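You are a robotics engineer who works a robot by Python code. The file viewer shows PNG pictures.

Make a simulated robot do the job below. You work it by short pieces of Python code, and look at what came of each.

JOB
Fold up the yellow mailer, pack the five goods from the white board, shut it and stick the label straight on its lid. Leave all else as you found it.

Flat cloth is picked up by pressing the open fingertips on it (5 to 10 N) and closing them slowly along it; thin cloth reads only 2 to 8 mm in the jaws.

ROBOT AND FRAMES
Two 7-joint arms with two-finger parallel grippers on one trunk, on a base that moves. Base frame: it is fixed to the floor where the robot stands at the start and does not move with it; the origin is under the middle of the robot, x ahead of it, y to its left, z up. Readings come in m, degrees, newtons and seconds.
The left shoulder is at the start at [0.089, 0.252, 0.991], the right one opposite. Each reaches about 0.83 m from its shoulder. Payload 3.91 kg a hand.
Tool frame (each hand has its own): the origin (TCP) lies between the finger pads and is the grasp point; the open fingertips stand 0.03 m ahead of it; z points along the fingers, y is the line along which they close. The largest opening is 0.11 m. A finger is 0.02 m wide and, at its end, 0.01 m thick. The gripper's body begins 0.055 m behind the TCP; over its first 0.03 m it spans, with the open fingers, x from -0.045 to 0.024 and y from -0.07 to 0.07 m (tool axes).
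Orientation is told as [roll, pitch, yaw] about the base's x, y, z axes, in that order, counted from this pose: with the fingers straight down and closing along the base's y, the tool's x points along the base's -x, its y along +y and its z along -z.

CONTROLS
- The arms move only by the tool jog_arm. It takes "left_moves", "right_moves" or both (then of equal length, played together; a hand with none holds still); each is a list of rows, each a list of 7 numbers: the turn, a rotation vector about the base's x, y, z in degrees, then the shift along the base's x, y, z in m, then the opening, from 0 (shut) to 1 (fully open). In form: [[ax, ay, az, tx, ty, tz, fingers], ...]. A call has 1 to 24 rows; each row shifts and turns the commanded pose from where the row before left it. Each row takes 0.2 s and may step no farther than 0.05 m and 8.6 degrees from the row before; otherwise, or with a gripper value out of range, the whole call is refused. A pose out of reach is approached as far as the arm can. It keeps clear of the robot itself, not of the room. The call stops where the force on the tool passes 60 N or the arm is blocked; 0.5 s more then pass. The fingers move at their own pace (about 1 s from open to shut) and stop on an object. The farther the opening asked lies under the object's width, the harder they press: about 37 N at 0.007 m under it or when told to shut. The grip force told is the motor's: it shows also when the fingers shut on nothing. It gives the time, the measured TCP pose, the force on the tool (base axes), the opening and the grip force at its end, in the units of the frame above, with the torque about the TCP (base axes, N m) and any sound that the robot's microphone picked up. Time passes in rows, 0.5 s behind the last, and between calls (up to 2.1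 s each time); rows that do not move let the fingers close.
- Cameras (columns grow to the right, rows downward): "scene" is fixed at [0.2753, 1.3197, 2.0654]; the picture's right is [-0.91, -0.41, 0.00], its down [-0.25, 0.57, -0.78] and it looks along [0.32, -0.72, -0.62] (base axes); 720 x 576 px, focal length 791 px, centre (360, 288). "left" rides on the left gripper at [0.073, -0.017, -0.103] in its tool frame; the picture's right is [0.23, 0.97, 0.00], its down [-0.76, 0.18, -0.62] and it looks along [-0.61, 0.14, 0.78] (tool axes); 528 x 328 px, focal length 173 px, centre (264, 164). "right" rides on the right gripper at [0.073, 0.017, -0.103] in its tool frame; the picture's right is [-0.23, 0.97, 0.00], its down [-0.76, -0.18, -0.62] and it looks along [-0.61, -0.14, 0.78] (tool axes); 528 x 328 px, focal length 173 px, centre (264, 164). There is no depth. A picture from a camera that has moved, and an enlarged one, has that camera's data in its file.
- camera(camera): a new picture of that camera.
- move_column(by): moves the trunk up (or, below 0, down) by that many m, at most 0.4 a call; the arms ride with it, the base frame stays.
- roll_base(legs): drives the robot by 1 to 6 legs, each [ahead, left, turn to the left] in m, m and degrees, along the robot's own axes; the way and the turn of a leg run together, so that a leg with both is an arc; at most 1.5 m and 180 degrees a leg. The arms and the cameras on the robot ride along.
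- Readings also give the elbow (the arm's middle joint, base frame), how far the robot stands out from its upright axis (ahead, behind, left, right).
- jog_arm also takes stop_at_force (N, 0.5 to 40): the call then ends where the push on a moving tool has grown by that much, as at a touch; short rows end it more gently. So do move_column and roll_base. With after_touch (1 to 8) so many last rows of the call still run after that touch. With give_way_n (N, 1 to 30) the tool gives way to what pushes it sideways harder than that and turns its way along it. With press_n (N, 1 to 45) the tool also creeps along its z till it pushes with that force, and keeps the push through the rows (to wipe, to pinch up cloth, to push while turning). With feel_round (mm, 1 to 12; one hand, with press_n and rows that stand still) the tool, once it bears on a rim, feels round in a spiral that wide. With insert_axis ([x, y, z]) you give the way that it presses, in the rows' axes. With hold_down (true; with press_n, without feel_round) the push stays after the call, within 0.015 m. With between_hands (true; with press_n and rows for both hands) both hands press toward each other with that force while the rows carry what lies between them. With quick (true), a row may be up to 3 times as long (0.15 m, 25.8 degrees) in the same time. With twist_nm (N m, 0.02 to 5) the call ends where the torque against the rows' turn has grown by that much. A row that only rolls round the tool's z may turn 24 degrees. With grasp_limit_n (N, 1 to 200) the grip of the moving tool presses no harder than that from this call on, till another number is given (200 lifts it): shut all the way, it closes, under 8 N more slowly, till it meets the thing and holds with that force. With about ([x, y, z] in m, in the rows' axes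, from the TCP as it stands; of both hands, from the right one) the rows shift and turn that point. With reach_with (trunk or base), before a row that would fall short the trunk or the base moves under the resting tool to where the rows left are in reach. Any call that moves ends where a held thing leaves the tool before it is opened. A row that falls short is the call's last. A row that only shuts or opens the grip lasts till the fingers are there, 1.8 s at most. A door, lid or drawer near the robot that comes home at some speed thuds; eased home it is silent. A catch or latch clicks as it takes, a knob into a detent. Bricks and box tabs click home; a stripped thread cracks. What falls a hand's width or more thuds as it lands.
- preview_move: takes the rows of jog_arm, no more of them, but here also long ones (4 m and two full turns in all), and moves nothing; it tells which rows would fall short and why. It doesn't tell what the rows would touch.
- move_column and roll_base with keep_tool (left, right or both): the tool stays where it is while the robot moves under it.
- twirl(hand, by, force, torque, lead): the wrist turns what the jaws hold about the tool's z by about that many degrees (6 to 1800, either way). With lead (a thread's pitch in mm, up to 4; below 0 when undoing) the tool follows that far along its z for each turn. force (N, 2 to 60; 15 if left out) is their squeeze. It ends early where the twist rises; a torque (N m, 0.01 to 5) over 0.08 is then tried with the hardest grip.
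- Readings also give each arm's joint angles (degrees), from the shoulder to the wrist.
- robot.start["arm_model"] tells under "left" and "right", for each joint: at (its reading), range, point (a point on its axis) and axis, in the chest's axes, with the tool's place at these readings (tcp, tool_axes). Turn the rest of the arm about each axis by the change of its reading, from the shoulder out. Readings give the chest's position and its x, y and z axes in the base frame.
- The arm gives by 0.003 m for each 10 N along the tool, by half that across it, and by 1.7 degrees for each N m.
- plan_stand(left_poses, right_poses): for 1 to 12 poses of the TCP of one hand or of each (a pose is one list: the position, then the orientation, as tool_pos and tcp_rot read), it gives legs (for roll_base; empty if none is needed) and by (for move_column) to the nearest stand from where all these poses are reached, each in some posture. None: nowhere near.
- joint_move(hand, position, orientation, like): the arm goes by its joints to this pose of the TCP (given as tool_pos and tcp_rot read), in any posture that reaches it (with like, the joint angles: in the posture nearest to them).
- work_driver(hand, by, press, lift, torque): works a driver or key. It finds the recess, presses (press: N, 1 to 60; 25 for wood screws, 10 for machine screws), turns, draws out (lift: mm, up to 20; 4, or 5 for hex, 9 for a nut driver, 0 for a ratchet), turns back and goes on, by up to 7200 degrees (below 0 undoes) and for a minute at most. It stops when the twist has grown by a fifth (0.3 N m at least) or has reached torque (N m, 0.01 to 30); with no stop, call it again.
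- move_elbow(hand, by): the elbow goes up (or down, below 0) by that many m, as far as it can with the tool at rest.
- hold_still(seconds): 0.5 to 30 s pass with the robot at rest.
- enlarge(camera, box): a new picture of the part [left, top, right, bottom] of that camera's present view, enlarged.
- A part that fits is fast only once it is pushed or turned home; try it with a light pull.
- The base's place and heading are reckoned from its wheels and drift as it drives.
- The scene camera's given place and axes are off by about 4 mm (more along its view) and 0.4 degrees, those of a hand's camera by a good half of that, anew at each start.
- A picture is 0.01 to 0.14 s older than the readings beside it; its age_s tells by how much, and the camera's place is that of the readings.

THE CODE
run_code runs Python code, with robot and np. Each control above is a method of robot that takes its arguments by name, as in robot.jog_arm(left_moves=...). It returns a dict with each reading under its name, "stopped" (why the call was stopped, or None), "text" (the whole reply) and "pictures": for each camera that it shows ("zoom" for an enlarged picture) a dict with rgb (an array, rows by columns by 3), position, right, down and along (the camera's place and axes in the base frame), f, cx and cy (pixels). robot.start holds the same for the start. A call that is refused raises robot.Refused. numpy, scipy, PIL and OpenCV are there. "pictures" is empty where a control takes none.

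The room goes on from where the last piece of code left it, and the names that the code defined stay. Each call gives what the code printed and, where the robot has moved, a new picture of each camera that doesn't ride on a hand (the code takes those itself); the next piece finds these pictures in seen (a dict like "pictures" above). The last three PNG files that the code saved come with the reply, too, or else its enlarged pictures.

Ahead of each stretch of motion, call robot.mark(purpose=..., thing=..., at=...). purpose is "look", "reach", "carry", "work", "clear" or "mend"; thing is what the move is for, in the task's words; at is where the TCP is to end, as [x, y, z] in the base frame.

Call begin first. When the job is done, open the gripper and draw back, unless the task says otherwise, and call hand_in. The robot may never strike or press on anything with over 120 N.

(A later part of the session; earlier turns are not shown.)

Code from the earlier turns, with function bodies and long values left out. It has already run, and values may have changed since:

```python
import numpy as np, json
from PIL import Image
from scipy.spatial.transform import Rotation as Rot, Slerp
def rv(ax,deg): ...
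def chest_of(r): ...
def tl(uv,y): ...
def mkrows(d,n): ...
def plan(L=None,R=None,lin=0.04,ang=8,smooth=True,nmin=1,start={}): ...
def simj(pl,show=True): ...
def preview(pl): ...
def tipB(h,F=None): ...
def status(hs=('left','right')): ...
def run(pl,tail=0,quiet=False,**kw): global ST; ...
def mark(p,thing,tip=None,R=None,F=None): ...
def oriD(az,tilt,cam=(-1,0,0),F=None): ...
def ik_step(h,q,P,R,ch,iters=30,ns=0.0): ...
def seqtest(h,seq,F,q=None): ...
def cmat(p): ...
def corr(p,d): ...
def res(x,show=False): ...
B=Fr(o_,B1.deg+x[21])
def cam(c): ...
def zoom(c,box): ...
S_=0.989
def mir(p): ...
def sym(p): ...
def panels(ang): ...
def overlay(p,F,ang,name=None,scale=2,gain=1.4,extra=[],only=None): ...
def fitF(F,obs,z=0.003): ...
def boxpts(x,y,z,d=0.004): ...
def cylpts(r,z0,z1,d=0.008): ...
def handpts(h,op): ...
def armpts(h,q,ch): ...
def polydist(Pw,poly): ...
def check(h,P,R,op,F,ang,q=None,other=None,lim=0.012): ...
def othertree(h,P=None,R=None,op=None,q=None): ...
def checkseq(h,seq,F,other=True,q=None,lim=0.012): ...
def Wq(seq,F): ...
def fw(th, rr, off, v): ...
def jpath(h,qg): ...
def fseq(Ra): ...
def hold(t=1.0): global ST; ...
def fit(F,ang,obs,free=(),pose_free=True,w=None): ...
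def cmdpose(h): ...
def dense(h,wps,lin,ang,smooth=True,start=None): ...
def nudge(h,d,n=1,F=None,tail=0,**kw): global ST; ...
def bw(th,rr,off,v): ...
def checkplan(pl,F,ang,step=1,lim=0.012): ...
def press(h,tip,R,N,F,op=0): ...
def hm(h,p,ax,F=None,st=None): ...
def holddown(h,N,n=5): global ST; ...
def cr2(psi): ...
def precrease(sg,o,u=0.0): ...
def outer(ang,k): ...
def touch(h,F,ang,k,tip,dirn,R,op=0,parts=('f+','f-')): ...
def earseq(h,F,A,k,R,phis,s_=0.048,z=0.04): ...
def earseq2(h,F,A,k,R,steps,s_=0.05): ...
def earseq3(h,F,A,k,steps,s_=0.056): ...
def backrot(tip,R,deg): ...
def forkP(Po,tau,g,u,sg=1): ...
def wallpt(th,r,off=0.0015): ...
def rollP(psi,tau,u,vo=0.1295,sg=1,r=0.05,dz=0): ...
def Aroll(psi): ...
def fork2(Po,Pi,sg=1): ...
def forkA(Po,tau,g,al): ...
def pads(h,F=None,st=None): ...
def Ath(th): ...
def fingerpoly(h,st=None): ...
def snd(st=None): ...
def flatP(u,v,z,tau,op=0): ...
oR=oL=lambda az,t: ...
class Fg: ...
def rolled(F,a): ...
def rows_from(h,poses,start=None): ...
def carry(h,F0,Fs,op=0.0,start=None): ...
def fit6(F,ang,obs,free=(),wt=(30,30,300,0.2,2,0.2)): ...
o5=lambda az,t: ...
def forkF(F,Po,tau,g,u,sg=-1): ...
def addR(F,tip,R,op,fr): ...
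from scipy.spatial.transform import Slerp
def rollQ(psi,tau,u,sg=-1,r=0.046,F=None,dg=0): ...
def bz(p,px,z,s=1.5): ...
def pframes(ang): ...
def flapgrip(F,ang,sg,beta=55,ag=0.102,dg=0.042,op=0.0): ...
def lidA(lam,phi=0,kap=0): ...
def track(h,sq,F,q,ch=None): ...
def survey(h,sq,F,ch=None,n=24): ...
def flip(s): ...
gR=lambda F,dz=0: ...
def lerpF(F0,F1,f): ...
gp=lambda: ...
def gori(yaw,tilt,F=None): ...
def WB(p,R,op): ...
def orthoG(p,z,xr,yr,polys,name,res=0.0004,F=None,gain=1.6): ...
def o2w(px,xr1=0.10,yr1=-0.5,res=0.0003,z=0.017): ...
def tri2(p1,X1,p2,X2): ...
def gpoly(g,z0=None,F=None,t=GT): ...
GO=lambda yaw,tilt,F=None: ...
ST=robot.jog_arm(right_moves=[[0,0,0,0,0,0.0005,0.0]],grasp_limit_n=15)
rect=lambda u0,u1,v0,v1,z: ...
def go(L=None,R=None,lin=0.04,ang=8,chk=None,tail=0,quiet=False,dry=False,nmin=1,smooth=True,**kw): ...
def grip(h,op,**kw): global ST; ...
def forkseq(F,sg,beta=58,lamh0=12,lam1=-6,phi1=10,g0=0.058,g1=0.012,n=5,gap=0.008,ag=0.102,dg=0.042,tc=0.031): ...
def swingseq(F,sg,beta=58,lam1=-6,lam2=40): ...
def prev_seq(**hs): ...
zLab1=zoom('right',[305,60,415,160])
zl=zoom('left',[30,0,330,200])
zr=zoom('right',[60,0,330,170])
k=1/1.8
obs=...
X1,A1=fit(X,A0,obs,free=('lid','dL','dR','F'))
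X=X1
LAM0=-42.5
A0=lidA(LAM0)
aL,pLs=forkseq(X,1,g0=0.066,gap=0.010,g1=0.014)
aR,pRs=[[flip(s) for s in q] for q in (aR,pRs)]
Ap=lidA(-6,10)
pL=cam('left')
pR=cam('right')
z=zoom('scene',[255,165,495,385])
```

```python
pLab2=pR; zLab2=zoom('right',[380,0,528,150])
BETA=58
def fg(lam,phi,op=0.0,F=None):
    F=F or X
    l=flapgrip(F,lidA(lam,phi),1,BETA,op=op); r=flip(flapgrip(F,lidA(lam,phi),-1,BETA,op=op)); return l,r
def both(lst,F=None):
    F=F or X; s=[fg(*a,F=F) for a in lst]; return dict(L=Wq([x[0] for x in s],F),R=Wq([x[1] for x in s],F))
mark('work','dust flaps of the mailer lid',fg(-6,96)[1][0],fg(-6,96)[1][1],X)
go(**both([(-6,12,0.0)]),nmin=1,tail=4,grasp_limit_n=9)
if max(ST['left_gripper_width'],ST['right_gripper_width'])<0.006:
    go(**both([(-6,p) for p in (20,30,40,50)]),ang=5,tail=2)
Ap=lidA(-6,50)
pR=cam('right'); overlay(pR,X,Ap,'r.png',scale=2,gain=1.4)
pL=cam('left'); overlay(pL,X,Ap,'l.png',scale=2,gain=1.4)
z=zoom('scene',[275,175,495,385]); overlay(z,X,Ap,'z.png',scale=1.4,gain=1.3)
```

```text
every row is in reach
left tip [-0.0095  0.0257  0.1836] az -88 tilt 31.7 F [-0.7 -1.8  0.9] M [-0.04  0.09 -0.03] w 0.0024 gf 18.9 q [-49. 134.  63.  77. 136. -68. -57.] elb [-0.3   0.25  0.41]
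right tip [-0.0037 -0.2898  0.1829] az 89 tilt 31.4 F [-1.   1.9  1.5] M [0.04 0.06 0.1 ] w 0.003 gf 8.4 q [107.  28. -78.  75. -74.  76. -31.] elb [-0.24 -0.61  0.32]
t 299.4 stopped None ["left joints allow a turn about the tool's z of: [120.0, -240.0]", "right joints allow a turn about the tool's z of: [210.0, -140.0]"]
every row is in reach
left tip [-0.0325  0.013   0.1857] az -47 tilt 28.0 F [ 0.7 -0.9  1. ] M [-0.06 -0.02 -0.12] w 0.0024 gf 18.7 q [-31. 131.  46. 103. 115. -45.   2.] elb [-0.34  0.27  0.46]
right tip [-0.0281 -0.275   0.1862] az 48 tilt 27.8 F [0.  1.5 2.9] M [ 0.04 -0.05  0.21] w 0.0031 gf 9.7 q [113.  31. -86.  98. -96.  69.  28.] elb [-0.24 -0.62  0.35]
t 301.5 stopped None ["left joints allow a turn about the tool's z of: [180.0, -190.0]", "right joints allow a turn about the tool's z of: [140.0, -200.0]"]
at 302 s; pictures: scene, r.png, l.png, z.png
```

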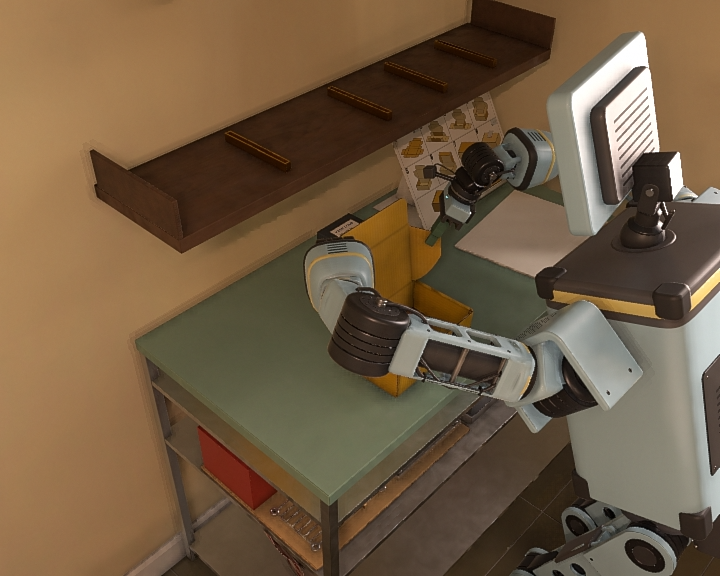

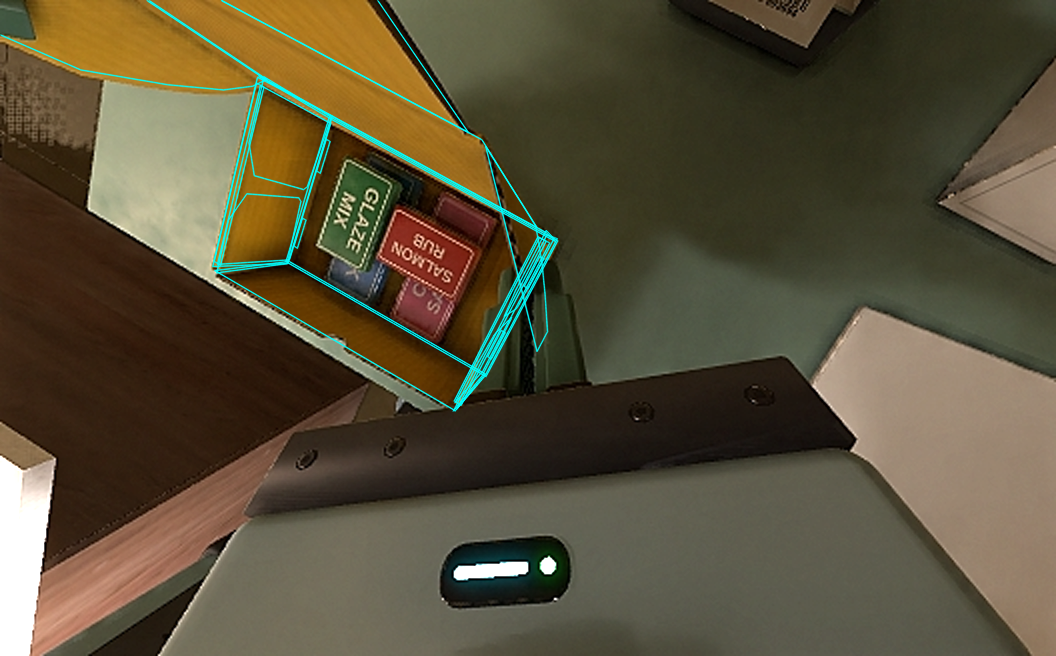

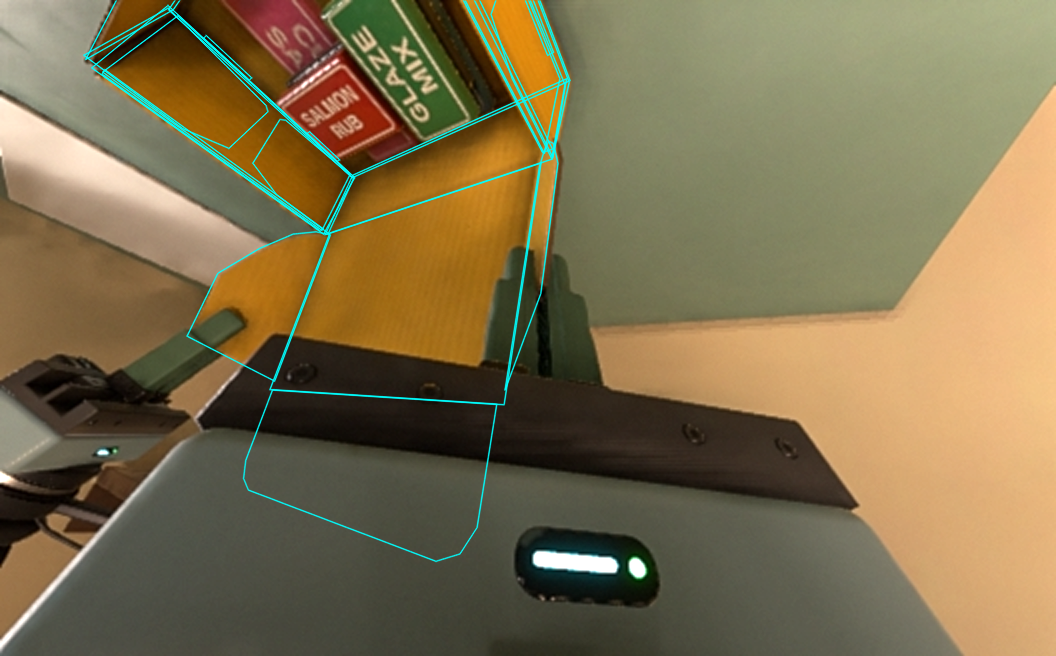

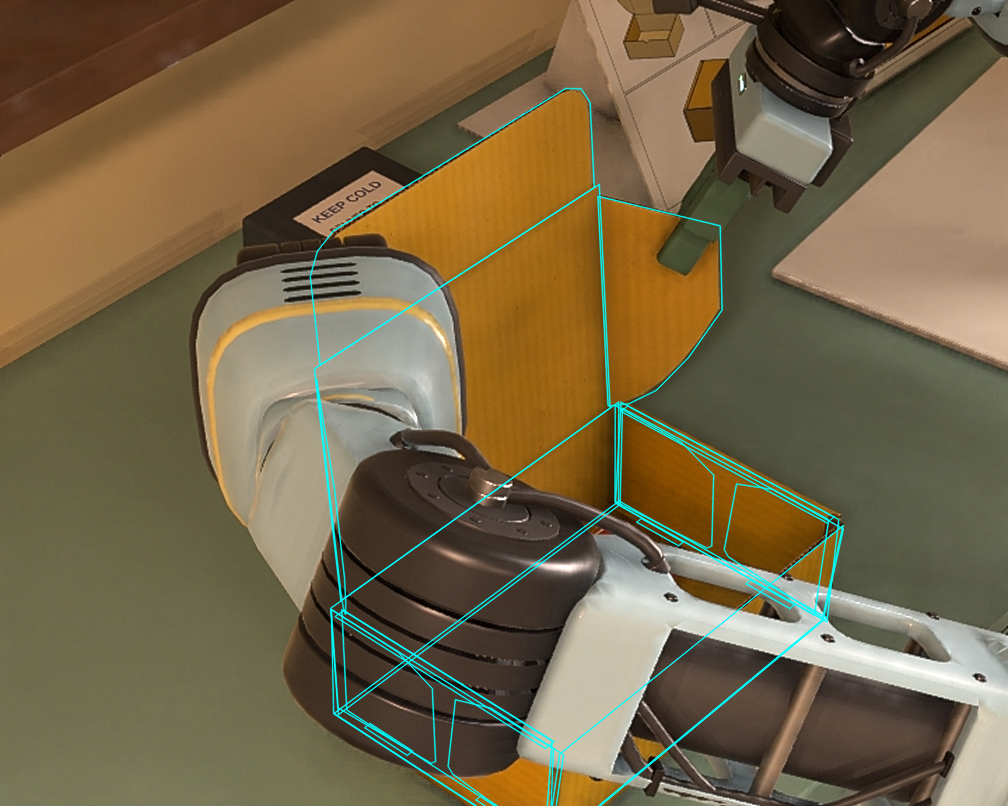

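```python
go(**both([(-6,60),(-6,70),(-6,80),(-6,90),(-5,98),(3,99),(12,99)]),ang=5,tail=2)
Ap=lidA(12,99)
pR=cam('right'); overlay(pR,X,Ap,'r.png',scale=2,gain=1.4)
pL=cam('left'); overlay(pL,X,Ap,'l.png',scale=2,gain=1.4)
z=zoom('scene',[275,175,495,385]); overlay(z,X,Ap,'z.png',scale=1.4,gain=1.3)
```

```text
every row is in reach
left tip [-0.071  -0.0223  0.1727] az 8 tilt 43.8 F [1.1 2.3 1.5] M [0.   0.05 0.02] w 0.0024 gf 18.7 q [-40. 138.  56. 130.  52. -72. 108.] elb [-0.3   0.23  0.45]
right tip [-0.0672 -0.243   0.1712] az -6 tilt 43.6 F [ 0.2 -2.6 -2.7] M [-0.02  0.11 -0.04] w 0.003 gf 9.2 q [ 119.   15.  -99.  112. -128.   91.  108.] elb [-0.22 -0.53  0.38]
t 305.0 stopped None ["left joints allow a turn about the tool's z of: [290.0, -70.0]", "right joints allow a turn about the tool's z of: [90.0, -300.0]"]
at 305 s; pictures: scene, r.png, l.png, z.png
```

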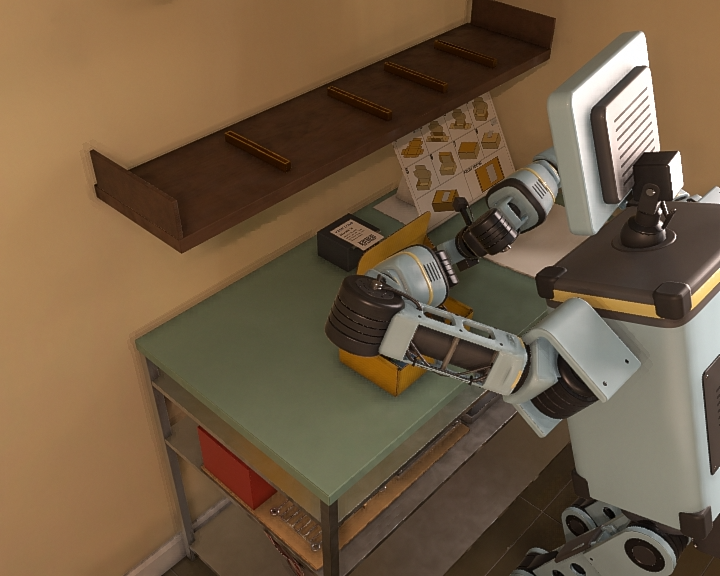

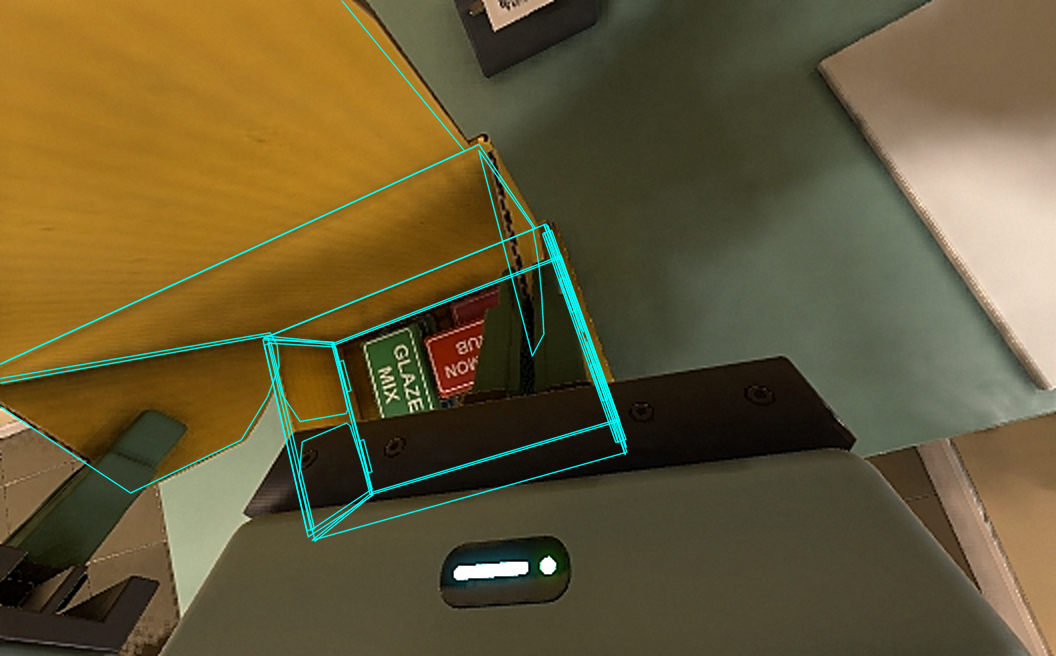

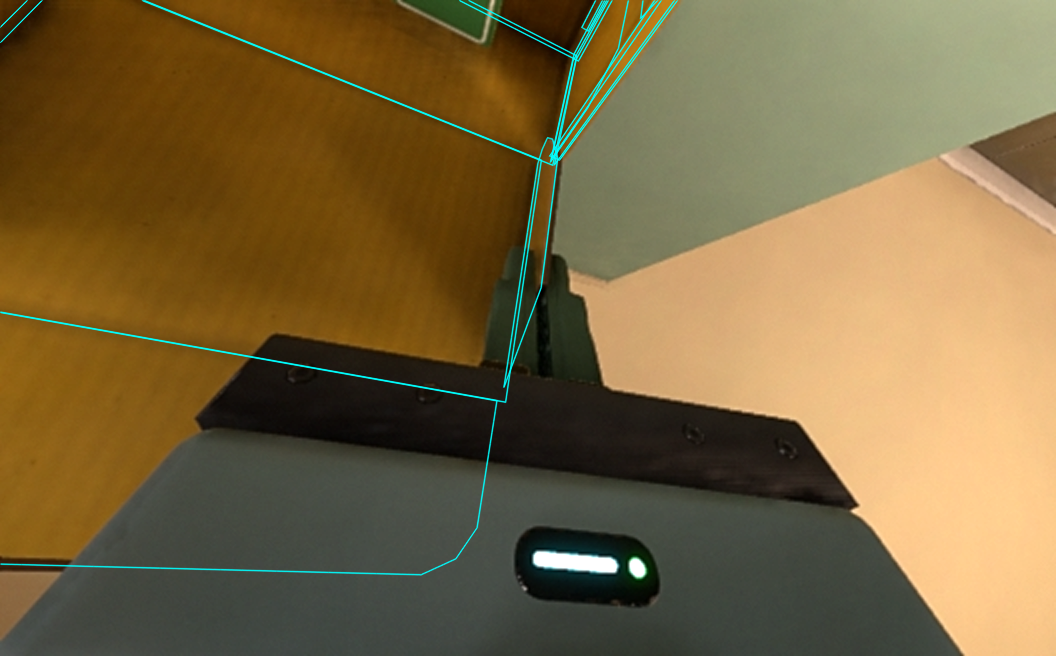

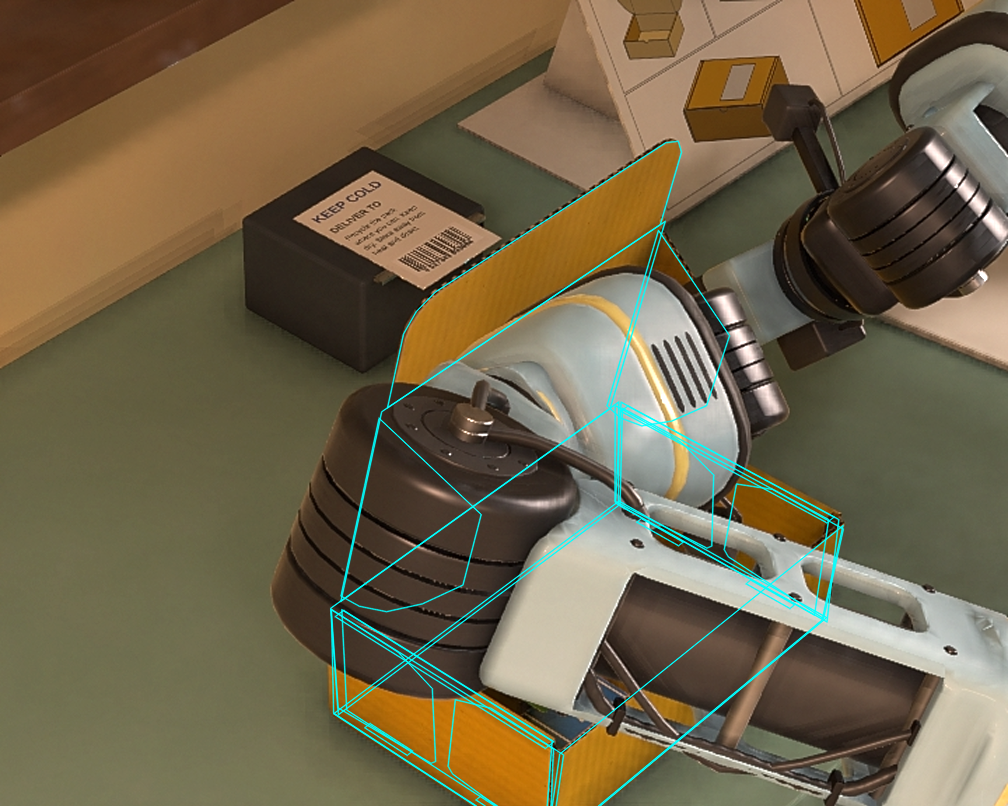

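```python
mark('work','mailer lid',fg(40,94)[1][0],fg(40,94)[1][1],X)
go(**both([(20,99),(28,98),(34,96.5),(41,94)]),ang=4,tail=2)
Ap=lidA(41,94)
pR=cam('right'); overlay(pR,X,Ap,'r.png',scale=2,gain=1.4)
pL=cam('left'); overlay(pL,X,Ap,'l.png',scale=2,gain=1.8)
z=zoom('scene',[275,195,495,405]); overlay(z,X,Ap,'z.png',scale=1.4,gain=1.3)
```

```text
every row is in reach
left tip [-0.1093 -0.0202  0.1338] az 3 tilt 73.5 F [ 1.2 -0.5  4.5] M [ 0.15 -0.12  0.01] w 0.0024 gf 18.4 q [-56. 142.  40. 142.  -3. -98. 130.] elb [-0.27  0.22  0.37]
right tip [-0.1052 -0.2476  0.1291] az -1 tilt 73.2 F [-0.3  1.7 -2.6] M [-0.06  0.05  0.05] w 0.003 gf 8.8 q [ 122.    3. -127.  124. -158.  104.  138.] elb [-0.21 -0.47  0.38]
t 307.1 stopped None ["left joints allow a turn about the tool's z of: [300.0, -50.0]", "right joints allow a turn about the tool's z of: [40.0, -60.0]"]
at 307 s; pictures: scene, r.png, l.png, z.png
```

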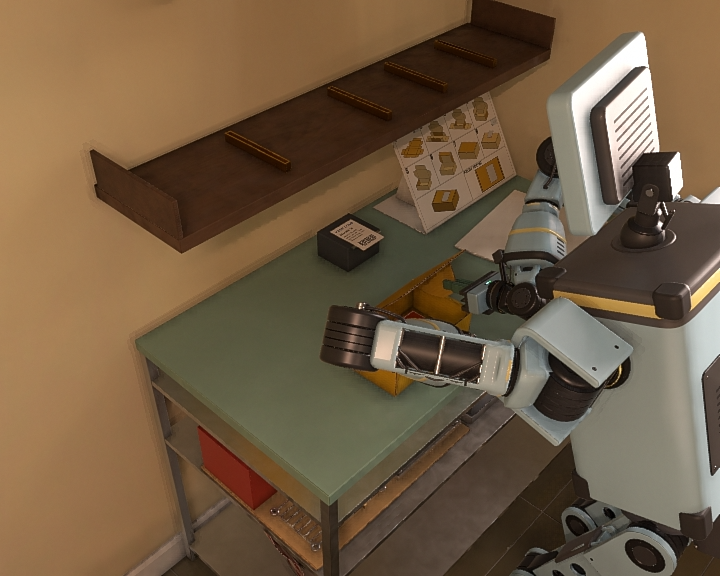

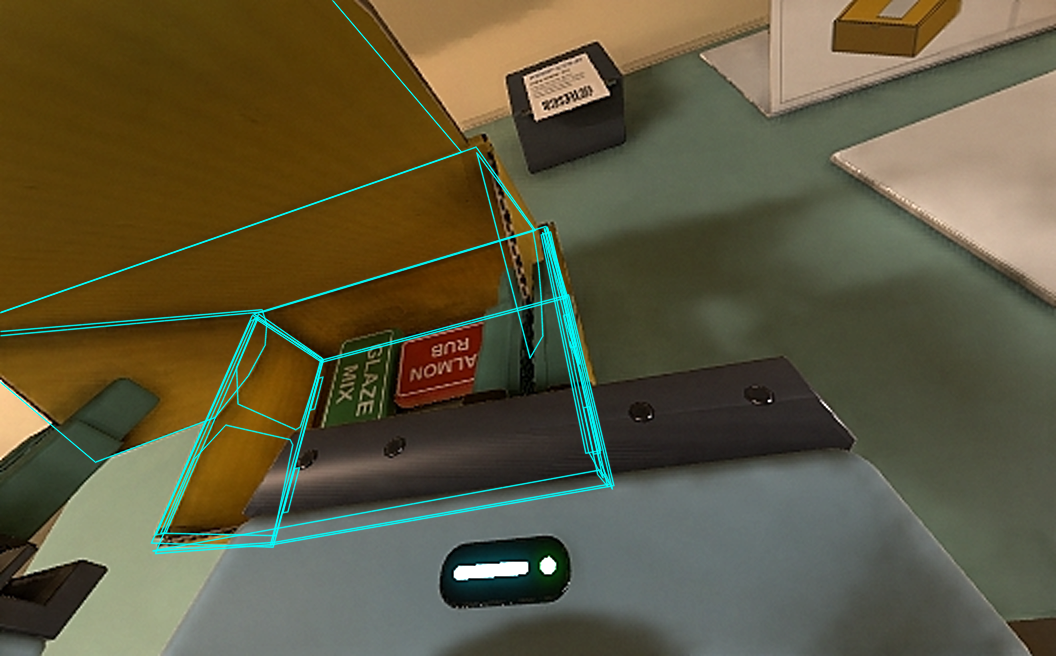

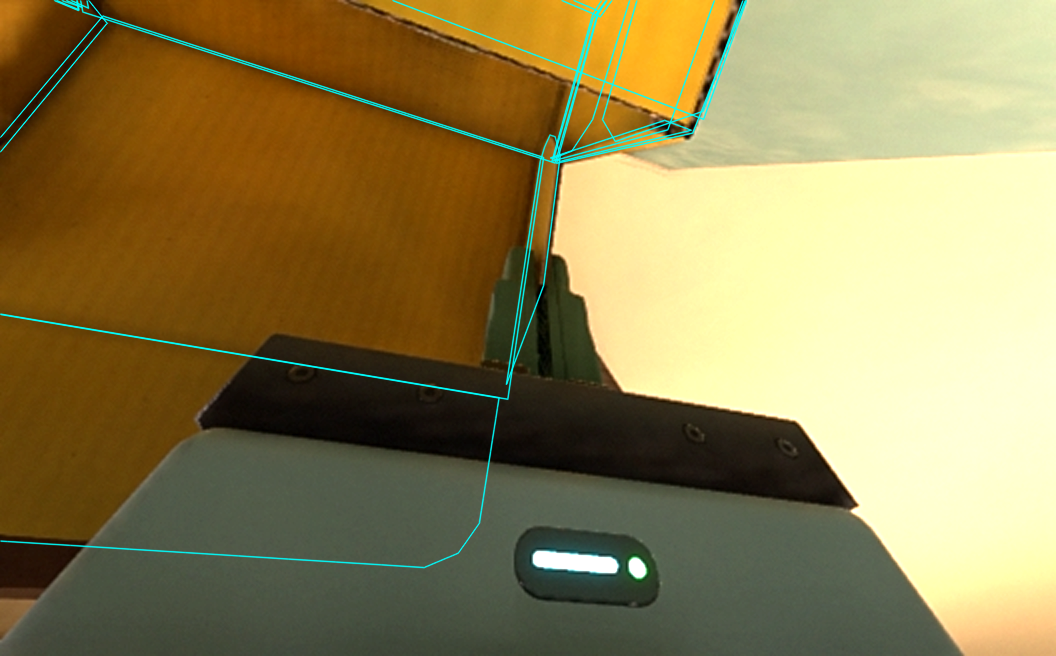

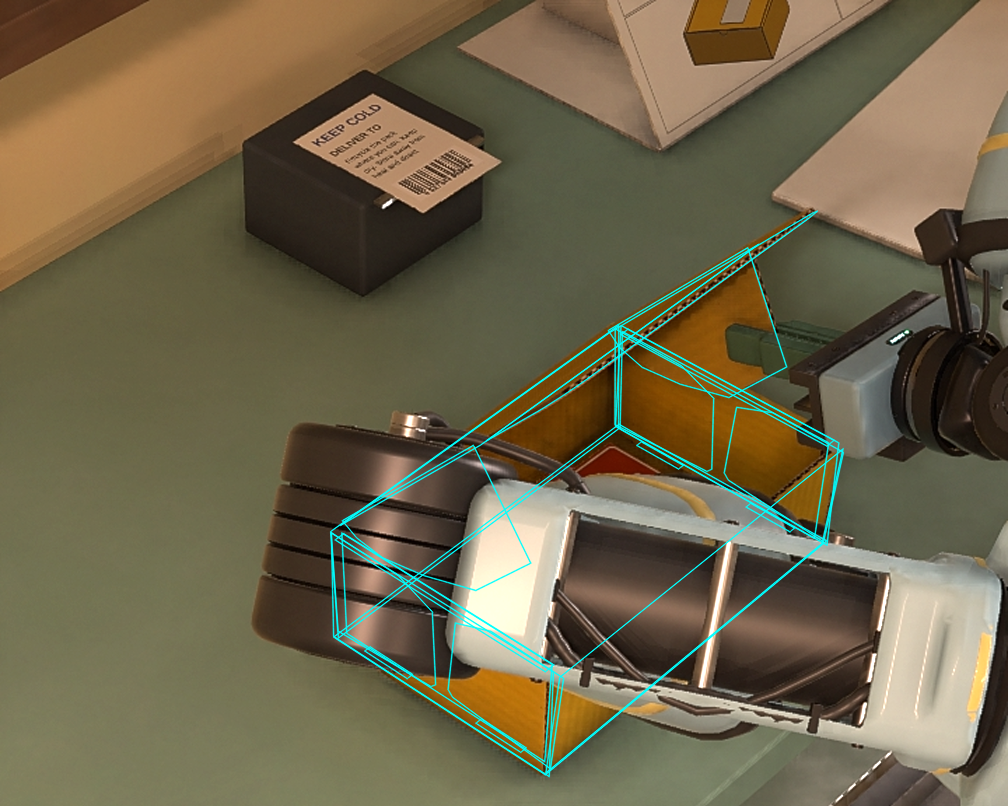

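```python
def tuckpose(F,lam,kap,R,d,v=0.0,off=0.0,phi=91):
    "closed fingertips on the tuck's outer face, tip centre d from the crease"
    ang=lidA(lam,phi,kap);Rk,tk=pframes(ang)['tuck']
    p=Rk@np.array([0.3165*S_+d,v,0.0])+tk;n=-Rk[:,2];Rl=F.R.T@R
    h=0.01*(abs(Rl[:,0]@n)+abs(Rl[:,1]@n))
    return list(p+n*(h+off)),R,0.0,ang
def rollto(Rprev,az,tilt,roll=0):
    z=oriD(az,tilt,(1,0,1),X)[:,2];a=np.cross(Rprev[:,2],z);s=np.linalg.norm(a)
    R=(rv(a,np.degrees(np.arctan2(s,Rprev[:,2]@z))) if s>1e-6 else np.eye(3))@Rprev
    return R@rv([0,0,1],roll+1e-9)
def exitflap(s,sg,lam,dist=0.045,mix=0.5,op=0.15):
    tip,R,_,ang=s;Rk=pframes(ang)['dL' if sg>0 else 'dR'][0];e=Rk@np.array([0,sg,0.]);z=X.R.T@R[:,2]
    d=-z*(1-mix)+e*mix;d/=np.linalg.norm(d);return list(np.array(tip)+d*dist),R,op,ang
sL41,sR41=fg(41,94)
qR=np.array(ST['right_joint angles'],float);qL=np.array(ST['left_joint angles'],float)
def Rtuck(az0,t0,az1,t1,roll,v=0.0):
    R0=rollto(sR41[1],az0,t0,roll);R1=rollto(R0,az1,t1);sl=Slerp([0,1],Rot.from_matrix([R0,R1]));S=lambda s:sl(s).as_matrix()
    e=exitflap(sR41,-1,41);Rm=Slerp([0,1],Rot.from_matrix([sR41[1],R0]))
    app=[e,([-0.075,-0.15,0.16],Rm(0.3).as_matrix(),0.05,e[3]),([-0.06,-0.14,0.255],Rm(0.75).as_matrix(),0,e[3]),([-0.04,-0.06,0.28],R0,0,e[3]),tuckpose(X,41,0,R0,0.052,v,0.012)]
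    f1=[tuckpose(X,41,k,R0,0.052-0.003*k/45,v) for k in (0,15,30,45)]
    f2=[tuckpose(X,l,k,S(s),d,v) for l,k,s,d in [(44,60,0.2,0.048),(48,78,0.45,0.047),(53,95,0.7,0.046),(58,106,0.9,0.046),(63,108,1,0.046),(68,106,1,0.046)]]
    return app,f1,f2
for c in [(80,30,35,60),(90,35,45,60),(60,30,20,60),(90,45,50,65),(30,15,10,55)]:
    for roll in (-60,-30,0,30,60):
        a,f1,f2=Rtuck(*c,roll); em,mm,out=track('right',a+f1+f2,X,qR.copy())
        print(c,roll,'err %.3f margin %.0f'%(em,mm),out[4].round(0),out[-1].round(0))
```

```text
(80, 30, 35, 60) -60 err 0.011 margin 0 [119.  15. -81.  95. -81.  70.   3.] [ 137.  -10. -135.  125. -164.   66.  110.]
(80, 30, 35, 60) -30 err 0.006 margin 0 [119.  15. -81.  95. -81.  70.  33.] [ 138.  -10. -136.  126. -164.   66.  141.]
(80, 30, 35, 60) 0 err 0.006 margin 0 [119.  15. -81.  96. -81.  70.  64.] [ 139.  -11. -136.  126. -164.   66.  172.]
(80, 30, 35, 60) 30 err 0.009 margin 0 [119.  15. -82.  95. -81.  70.  93.] [ 119.    6. -121.  125. -164.   71.  172.]
(80, 30, 35, 60) 60 err 0.018 margin 0 [121.  15. -84.  95. -79.  68. 123.] [  96.   16.  -99.  125. -164.   76.  172.]
(90, 35, 45, 60) -60 err 0.013 margin 0 [116.  17. -80.  93. -76.  68.  -6.] [  75.   22.  -81.  126. -164.   66.   31.]
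(90, 35, 45, 60) -30 err 0.011 margin 0 [115.  17. -79.  93. -76.  68.  24.] [  76.   22.  -81.  126. -164.   66.   62.]
(90, 35, 45, 60) 0 err 0.011 margin 0 [115.  17. -79.  94. -76.  68.  54.] [  76.   22.  -82.  126. -164.   66.   92.]
(90, 35, 45, 60) 30 err 0.011 margin 0 [116.  17. -80.  93. -76.  68.  84.] [  75.   22.  -81.  126. -164.   66.  121.]
(90, 35, 45, 60) 60 err 0.011 margin 0 [118.  17. -82.  93. -74.  66. 113.] [  76.   22.  -81.  126. -164.   66.  151.]
(60, 30, 20, 60) -60 err 0.008 margin 0 [121.  15. -83. 101. -91.  70.  15.] [ 119.   -4. -121.  122. -157.   86.   81.]
(60, 30, 20, 60) -30 err 0.003 margin 0 [121.  15. -83. 101. -91.  70.  45.] [ 117.   -2. -119.  122. -158.   87.  108.]
(60, 30, 20, 60) 0 err 0.000 margin 1 [121.  15. -83. 101. -92.  70.  75.] [ 111.    1. -115.  122. -162.   90.  131.]
(60, 30, 20, 60) 30 err 0.000 margin 0 [121.  15. -83. 101. -92.  71. 105.] [ 106.    3. -112.  122. -164.   91.  157.]
(60, 30, 20, 60) 60 err 0.016 margin 0 [121.  15. -83. 101. -92.  71. 135.] [  97.    6. -102.  122. -164.   93.  172.]
(90, 45, 50, 65) -60 err 0.032 margin 0 [114.  22. -81.  98. -73.  56. -17.] [  30.    3.  -41.  126. -164.   66.  -27.]
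(90, 45, 50, 65) -30 err 0.013 margin 0 [110.  22. -76.  98. -77.  60.  14.] [  30.    3.  -41.  126. -164.   66.    3.]
(90, 45, 50, 65) 0 err 0.007 margin 0 [109.  22. -76.  98. -78.  60.  44.] [  30.    3.  -41.  126. -164.   66.   33.]
(90, 45, 50, 65) 30 err 0.004 margin 0 [109.  21. -76.  98. -77.  61.  74.] [  30.    3.  -41.  126. -164.   66.   63.]
(90, 45, 50, 65) 60 err 0.004 margin 0 [111.  22. -77.  98. -76.  59. 104.] [  30.    3.  -41.  126. -164.   66.   93.]
(30, 15, 10, 55) -60 err 0.000 margin 1 [131.   3. -90.  88. -82.  83.  24.] [ 121.   -8. -118.  117. -143.   89.   80.]
(30, 15, 10, 55) -30 err 0.000 margin 2 [131.   3. -91.  88. -82.  82.  54.] [ 120.   -7. -117.  117. -144.   90.  108.]
(30, 15, 10, 55) 0 err 0.000 margin 4 [131.   3. -91.  89. -82.  82.  84.] [ 114.   -5. -114.  117. -148.   93.  133.]
(30, 15, 10, 55) 30 err 0.000 margin 4 [131.   3. -91.  88. -81.  82. 114.] [ 104.   -1. -107.  117. -155.   99.  153.]
(30, 15, 10, 55) 60 err 0.000 margin 0 [133.   3. -93.  88. -79.  80. 144.] [  93.    1.  -98.  117. -164.  104.  171.]
at 307 s; pictures: none, as the robot has not moved
```

```python
for c in [(30,15,10,42),(50,20,15,42),(60,22,25,42),(40,18,0,40),(60,25,10,38)]:
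    for roll in (-30,0,30):
        a,f1,f2=Rtuck(*c,roll); em,mm,out=track('right',a+f1+f2,X,qR.copy())
        print(c,roll,'err %.3f margin %.0f'%(em,mm),out[1].round(0),out[4].round(0),out[-1].round(0))
At=lidA(41,91,45)
def Lback(az,tilt,cam,vc=0.05,op=0.8,mix=0.8):
    Rk=oriD(az,tilt,cam,X); e=exitflap(sL41,1,41,0.042,mix); Rm=Slerp([0,1],Rot.from_matrix([sL41[1],Rk]))
    e=(e[0],e[1],e[2],At)
    return [e,([-0.045,0.16,0.125],Rm(0.15).as_matrix(),0.15,At),([0.03,0.2,0.15],Rm(0.6).as_matrix(),0.3,At),([0.11,0.14,0.14],Rk,op,At),([0.105,vc,0.11],Rk,op,At),([0.102,vc,0.055],Rk,op,At),([0.095,vc,0.055],Rk,op,At)]
for az,tilt,cam in [(0,0.1,(-1,0,0)),(0,0.1,(1,0,0)),(-90,15,(-1,0,0)),(-90,15,(1,0,0)),(-90,35,(0,1,0)),(-90,35,(0,-1,0))]:
    s=Lback(az,tilt,cam); em,mm,out=track('left',s,X,qL.copy()); print(az,tilt,cam,'err %.3f margin %.0f'%(em,mm),out[0].round(0),out[2].round(0),out[-1].round(0))
```

```text
(30, 15, 10, 42) -30 err 0.000 margin 2 [ 128.   19. -116.  142. -145.   94.  122.] [131.   3. -91.  88. -82.  82.  54.] [ 119.   -3. -110.  115. -131.   83.   97.]
(30, 15, 10, 42) 0 err 0.000 margin 4 [ 127.   17. -114.  140. -141.   97.  130.] [131.   3. -91.  89. -82.  82.  84.] [ 115.   -2. -107.  114. -133.   86.  124.]
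(30, 15, 10, 42) 30 err 0.000 margin 4 [ 126.   15. -112.  138. -137.  101.  139.] [131.   3. -91.  88. -81.  82. 114.] [ 107.    0. -101.  115. -139.   93.  147.]
(50, 20, 15, 42) -30 err 0.000 margin 1 [ 127.   21. -117.  143. -149.   92.  121.] [127.   8. -87.  93. -85.  78.  50.] [ 118.   -0. -109.  116. -134.   81.   94.]
(50, 20, 15, 42) 0 err 0.000 margin 2 [ 126.   19. -114.  142. -144.   96.  128.] [127.   8. -87.  94. -85.  77.  80.] [ 114.    1. -106.  116. -136.   84.  121.]
(50, 20, 15, 42) 30 err 0.000 margin 4 [ 125.   17. -112.  140. -141.   99.  137.] [128.   8. -88.  93. -84.  77. 110.] [ 105.    3. -100.  116. -141.   90.  144.]
(60, 22, 25, 42) -30 err 0.000 margin 0 [ 127.   22. -117.  144. -150.   91.  120.] [125.  10. -86.  94. -84.  76.  46.] [ 113.    6. -106.  119. -139.   77.   90.]
(60, 22, 25, 42) 0 err 0.000 margin 2 [ 125.   21. -113.  142. -146.   94.  127.] [125.  10. -86.  94. -84.  75.  76.] [ 109.    7. -103.  119. -140.   80.  116.]
(60, 22, 25, 42) 30 err 0.000 margin 4 [ 124.   19. -111.  140. -141.   98.  135.] [125.  10. -86.  94. -84.  75. 106.] [ 100.    8.  -96.  119. -144.   86.  139.]
(40, 18, 0, 40) -30 err 0.000 margin 1 [ 127.   19. -116.  143. -147.   94.  122.] [129.   6. -89.  91. -84.  80.  52.] [ 121.   -7. -110.  110. -123.   86.   93.]
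(40, 18, 0, 40) 0 err 0.000 margin 3 [ 126.   18. -114.  141. -143.   97.  129.] [129.   6. -89.  92. -85.  80.  83.] [ 118.   -6. -108.  109. -125.   88.  121.]
(40, 18, 0, 40) 30 err 0.000 margin 4 [ 125.   16. -112.  139. -139.  100.  138.] [129.   6. -89.  91. -84.  79. 112.] [ 112.   -5. -104.  110. -129.   94.  147.]
(60, 25, 10, 38) -30 err 0.000 margin 0 [ 127.   22. -118.  144. -152.   91.  121.] [124.  12. -85.  97. -87.  74.  45.] [ 119.   -2. -108.  113. -127.   82.   88.]
(60, 25, 10, 38) 0 err 0.000 margin 1 [ 125.   21. -114.  143. -147.   94.  127.] [124.  12. -85.  97. -87.  74.  76.] [ 116.   -1. -106.  113. -128.   84.  116.]
(60, 25, 10, 38) 30 err 0.000 margin 3 [ 124.   20. -111.  141. -143.   97.  135.] [124.  12. -85.  97. -87.  73. 105.] [ 110.    0. -101.  113. -132.   89.  142.]
0 0.1 (-1, 0, 0) err 0.049 margin 0 [ -66.  142.   43.  144.   -9. -105.  128.] [-28. 128.  39. 120.  74. -52.  74.] [-66. 147.  76.  86.  93. -69.  54.]
0 0.1 (1, 0, 0) err 0.139 margin 0 [ -66.  142.   43.  144.   -9. -105.  128.] [ -66.  138.   86.  106.   61. -109.  172.] [-49. 147.  37.  84. 156. -36. 172.]
-90 15 (-1, 0, 0) err 0.022 margin 0 [ -66.  142.   43.  144.   -9. -105.  128.] [-23. 126.  32. 119.  80. -40.  67.] [-66. 147.  73.  80. 106. -62.  43.]
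-90 15 (1, 0, 0) err 0.022 margin 0 [ -66.  142.   43.  144.   -9. -105.  128.] [-33. 110.  36. 107. -32.  29.  55.] [-66. 147.  73.  80. -74.  62.  43.]
-90 35 (0, 1, 0) err 0.016 margin 0 [ -66.  142.   43.  144.   -9. -105.  128.] [-15. 124.   9. 115.   3.  10.  86.] [-63. 147.  60.  73. -40.  50. 107.]
-90 35 (0, -1, 0) err 0.019 margin 0 [ -66.  142.   43.  144.   -9. -105.  128.] [-31. 124.  45. 114.  89. -52. 115.] [-65. 146.  64.  73. 136. -52. 109.]
at 307 s; pictures: none, as the robot has not moved
```

```python
ch=chest_of(ST)
def Lexit(mix,pitch,yaw,dist=0.043):
    e=exitflap(sL41,1,41,dist,mix); R=X.R@rv([0,0,1],yaw+1e-9)@rv([0,1,0],-pitch+1e-9)@X.R.T@e[1]
    return (e[0],R,0.14,At)
res=[]
for mix in (0,0.3,0.6,1.0):
    for pitch in (-10,-5,0,5,10,15):
        for yaw in (-20,-10,0,10,20):
            s=Lexit(mix,pitch,yaw); em,mm,out=track('left',[s],X,qL.copy())
            res.append((em,-mm,mix,pitch,yaw,out[-1].round(0)))
res.sort(key=lambda r:(round(r[0],3),r[1]))
for r in res[:10]: print('err %.4f margin %.0f'%(r[0],-r[1]),r[2:])
for a in [(0,0,0),(0.5,0,0),(1,0,0),(0.5,10,0),(0.5,0,10),(0.5,0,-15)]:
    print(a,end=' '); prev_seq(left=[Lexit(*a)])
```

```text
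err 0.0000 margin 2 (1.0, 10, -20, array([-63., 131.,  28., 139., -43., -84., 130.]))
err 0.0000 margin 1 (1.0, 5, -20, array([-60., 129.,  28., 141., -37., -79., 128.]))
err 0.0000 margin 1 (0.6, 15, -20, array([-65., 130.,  28., 140., -49., -88., 130.]))
err 0.0000 margin 1 (0.6, 10, -20, array([-61., 129.,  28., 142., -43., -84., 128.]))
err 0.0000 margin 1 (1.0, 0, -20, array([-56., 128.,  29., 143., -29., -75., 125.]))
err 0.0000 margin 1 (0.3, 15, -20, array([-63., 129.,  27., 142., -48., -87., 128.]))
err 0.0000 margin 0 (1.0, 5, -10, array([-66., 136.,  35., 142., -27., -94., 126.]))
err 0.0000 margin 0 (1.0, -10, 10, array([ -62.,  147.,   50.,  142.,   15., -106.,  134.]))
err 0.0000 margin 0 (1.0, 0, -10, array([-62., 135.,  36., 144., -20., -91., 126.]))
err 0.0000 margin 0 (0.3, 15, -10, array([ -66.,  139.,   31.,  143.,  -37., -105.,  128.]))
(0, 0, 0) left hand would fall short: row 1 (row 1: joint 4 at its end (1 is at the shoulder); short by 0.03 m and 0.0 degrees; the last pose is in reach with the trunk moved by 0.05 m; with reach_with the robot looks for a place from which the rows are in reach)
(0.5, 0, 0) left hand would fall short: row 1 (row 1: joint 4 at its end (1 is at the shoulder); short by 0.023 m and 0.0 degrees; the last pose is in reach with the trunk moved by 0.05 m; with reach_with the robot looks for a place from which the rows are in reach)
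(1, 0, 0) every row is in reach
(0.5, 10, 0) every row is in reach
(0.5, 0, 10) left hand would fall short: row 1 (row 1: joint 1, 2, 4, 6 at its end (1 is at the shoulder); short by 0.007 m and 2.0 degrees; another posture of the arm reaches the last pose; with reach_with the robot looks for a place from which the rows are in reach)
(0.5, 0, -15) left hand would fall short: row 1 (row 1: joint 4 at its end (1 is at the shoulder); short by 0.03 m and 11.0 degrees; the last pose is in reach with the trunk moved by 0.05 m; with reach_with the robot looks for a place from which the rows are in reach)
at 307 s; pictures: scene
```

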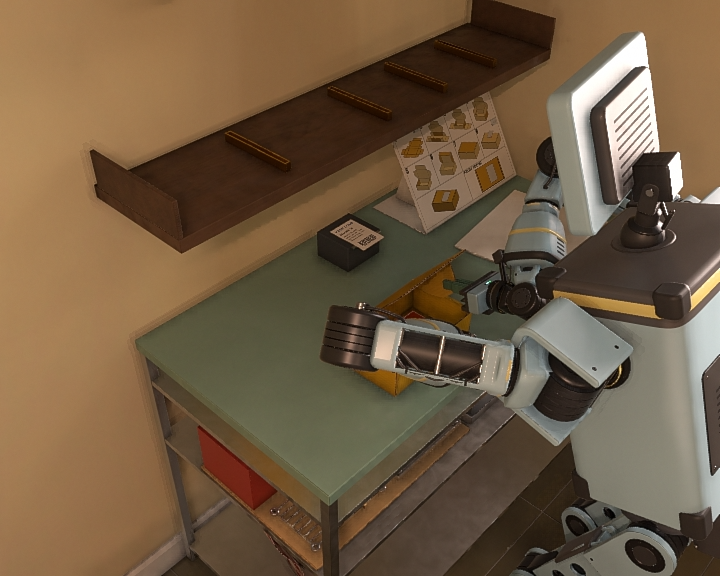

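```python
VP=0.035
def Rtuck(az0,t0,az1,t1,roll,v=0.0):
    R0=rollto(sR41[1],az0,t0,roll);R1=rollto(R0,az1,t1);sl=Slerp([0,1],Rot.from_matrix([R0,R1]));S=lambda s:sl(s).as_matrix()
    e=exitflap(sR41,-1,41,0.046,0.5);Rm=Slerp([0,1],Rot.from_matrix([sR41[1],R0]))
    app=[e,([-0.068,-0.152,0.15],Rm(0.3).as_matrix(),0.05,e[3]),([-0.058,-0.158,0.225],Rm(0.7).as_matrix(),0,e[3]),([-0.04,-0.10,0.285],Rm(0.95).as_matrix(),0,e[3]),([-0.033,v-0.02,0.272],R0,0,e[3]),tuckpose(X,41,0,R0,0.052,v,0.010)]
    f1=[tuckpose(X,41,k,R0,0.052-0.003*k/45,v) for k in (0,15,30,43)]
    f2=[tuckpose(X,l,k,S(s),d,v) for l,k,s,d in [(44,60,0.2,0.048),(48,78,0.45,0.047),(53,95,0.7,0.046),(58,105,0.9,0.046),(63,107,1,0.046),(68,105,1,0.046)]]
    return app,f1,f2
aT,f1,f2=Rtuck(50,20,15,42,0,VP)
checkseq('right',aT+f1,X); checkseq('right',f2,X,other=None,q=track('right',aT+f1,X,qR.copy())[2][-1]); prev_seq(right=aT+f1+f2)
def Lback(az,tilt,cam,vc=0.095,op=0.0):
    Rk=oriD(az,tilt,cam,X); e=Lexit(1.0,-2,-8,0.041); Rm=Slerp([0,1],Rot.from_matrix([e[1],Rk]))
    return [e,([-0.045,0.158,0.115],Rm(0.25).as_matrix(),0.1,At),([0.03,0.185,0.125],Rm(0.7).as_matrix(),op,At),([0.105,0.16,0.105],Rk,op,At),([0.108,vc+0.015,0.075],Rk,op,At),([0.102,vc,0.06],Rk,op,At)]
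for az,tilt,cam in [(-90,35,(-1,0,0)),(-90,35,(0,1,0)),(-80,40,(-1,1,0)),(-70,40,(-1,0,0)),(-90,25,(-1,0,0))]:
    s=Lback(az,tilt,cam); em,mm,out=track('left',s,X,qL.copy()); print(az,tilt,cam,'err %.3f margin %.0f'%(em,mm),[o.round(0).tolist() for o in out[::1]]); prev_seq(left=s)
```

```text
[-0.06  -0.111  0.12 ] [ 122.   -3. -129.  128. -154.  111.  146.]  | f-~dR 10
[-0.068 -0.152  0.15 ] [ 124.   20. -115.  140. -147.   95.  127.]  | 
[-0.058 -0.158  0.225] [ 125.   35.  -89.  130. -108.   80.   94.]  | 
[-0.04  -0.1    0.285] [129.  25. -83. 107. -84.  82.  78.]  | 
[-0.033  0.015  0.272] [129.   5. -86.  89. -83.  79.  79.]  | 
[-0.037  0.035  0.25 ] [127.   2. -88.  88. -85.  77.  81.]  | 
[-0.044  0.035  0.244] [127.   3. -88.  90. -86.  77.  82.]  | f+~tuck 3, f-~tuck 4
[-0.055  0.035  0.234] [126.   3. -89.  93. -87.  76.  85.]  | f+~tuck 3, f-~tuck 5
[-0.063  0.035  0.222] [126.   3. -89.  95. -88.  75.  87.]  | f+~tuck 3, f-~tuck 5
[-0.066  0.035  0.21 ] [124.   3. -90.  97. -90.  75.  88.]  | f+~tuck 3, f-~tuck 6
[-0.072  0.035  0.185] [124.   3. -93. 102. -98.  73.  96.]  | f+~tuck 3, f-~tuck 6
[-0.073  0.035  0.161] [ 122.    1.  -96.  106. -109.   75.  104.]  | f+~tuck 3, f-~tuck 6
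[-0.071  0.035  0.139] [ 120.   -1. -100.  109. -120.   78.  112.]  | f+~tuck 3, f-~tuck 5
[-0.07   0.035  0.121] [ 118.   -3. -103.  110. -128.   81.  117.]  | f+~tuck 3, f-~tuck 5
[-0.071  0.035  0.107] [ 116.   -4. -105.  110. -132.   83.  120.]  | f+~tuck 3, f-~tuck 5
[-0.075  0.035  0.094] [ 114.   -5. -106.  110. -134.   84.  120.]  | f+~F 8, f+~tuck 3, f-~F 9, f-~tuck 4
every row is in reach
-90 35 (-1, 0, 0) err 0.020 margin 0 [[-62.0, 136.0, 38.0, 144.0, -15.0, -91.0, 125.0], [-37.0, 115.0, 29.0, 144.0, 6.0, -52.0, 115.0], [-18.0, 147.0, 4.0, 110.0, 18.0, 17.0, 142.0], [-47.0, 147.0, 32.0, 67.0, -9.0, 58.0, 172.0], [-52.0, 147.0, 38.0, 70.0, -11.0, 51.0, 172.0], [-54.0, 147.0, 39.0, 72.0, -11.0, 47.0, 172.0]]
left hand would fall short: row 1, 2, 3, 5, 6 (row 1: joint 4 at its end (1 is at the shoulder); short by 0.009 m and 2.0 degrees; another posture of the arm reaches the last pose; with reach_with the robot looks for a place from which the rows are in reach)
-90 35 (0, 1, 0) err 0.007 margin 0 [[-62.0, 136.0, 38.0, 144.0, -15.0, -91.0, 125.0], [-31.0, 112.0, 16.0, 143.0, -18.0, -43.0, 107.0], [-24.0, 127.0, 16.0, 107.0, -5.0, 22.0, 88.0], [-50.0, 144.0, 40.0, 67.0, -18.0, 59.0, 88.0], [-56.0, 147.0, 46.0, 68.0, -23.0, 54.0, 93.0], [-57.0, 147.0, 48.0, 70.0, -25.0, 51.0, 95.0]]
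left hand would fall short: row 1, 2 (row 1: joint 4 at its end (1 is at the shoulder); short by 0.009 m and 2.0 degrees; another posture of the arm reaches the last pose; with reach_with the robot looks for a place from which the rows are in reach)
-80 40 (-1, 1, 0) err 0.009 margin 0 [[-62.0, 136.0, 38.0, 144.0, -15.0, -91.0, 125.0], [-35.0, 113.0, 23.0, 144.0, -8.0, -49.0, 112.0], [-19.0, 136.0, 7.0, 112.0, 27.0, 14.0, 98.0], [-43.0, 146.0, 25.0, 74.0, 3.0, 49.0, 124.0], [-50.0, 147.0, 35.0, 75.0, -6.0, 43.0, 131.0], [-52.0, 147.0, 36.0, 77.0, -7.0, 40.0, 132.0]]
left hand would fall short: row 1, 2, 3 (row 1: joint 4 at its end (1 is at the shoulder); short by 0.009 m and 2.0 degrees; another posture of the arm reaches the last pose; with reach_with the robot looks for a place from which the rows are in reach)
-70 40 (-1, 0, 0) err 0.012 margin 0 [[-62.0, 136.0, 38.0, 144.0, -15.0, -91.0, 125.0], [-40.0, 115.0, 29.0, 144.0, -1.0, -54.0, 119.0], [-17.0, 142.0, 3.0, 116.0, 61.0, 8.0, 96.0], [-38.0, 147.0, 18.0, 82.0, 12.0, 39.0, 157.0], [-45.0, 147.0, 29.0, 83.0, 1.0, 32.0, 166.0], [-48.0, 147.0, 31.0, 84.0, -2.0, 29.0, 169.0]]
left hand would fall short: row 1, 2, 3 (row 1: joint 4 at its end (1 is at the shoulder); short by 0.009 m and 2.0 degrees; another posture of the arm reaches the last pose; with reach_with the robot looks for a place from which the rows are in reach)
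-90 25 (-1, 0, 0) err 0.013 margin 0 [[-62.0, 136.0, 38.0, 144.0, -15.0, -91.0, 125.0], [-38.0, 117.0, 31.0, 144.0, 9.0, -55.0, 114.0], [-26.0, 128.0, 29.0, 112.0, 108.0, -31.0, 41.0], [-57.0, 140.0, 61.0, 70.0, 132.0, -65.0, 17.0], [-61.0, 145.0, 63.0, 70.0, 129.0, -61.0, 22.0], [-62.0, 146.0, 63.0, 71.0, 128.0, -58.0, 24.0]]
left hand would fall short: row 1, 2, 3 (row 1: joint 4 at its end (1 is at the shoulder); short by 0.009 m and 2.0 degrees; another posture of the arm reaches the last pose; with reach_with the robot looks for a place from which the rows are in reach)
at 307 s; pictures: scene
```

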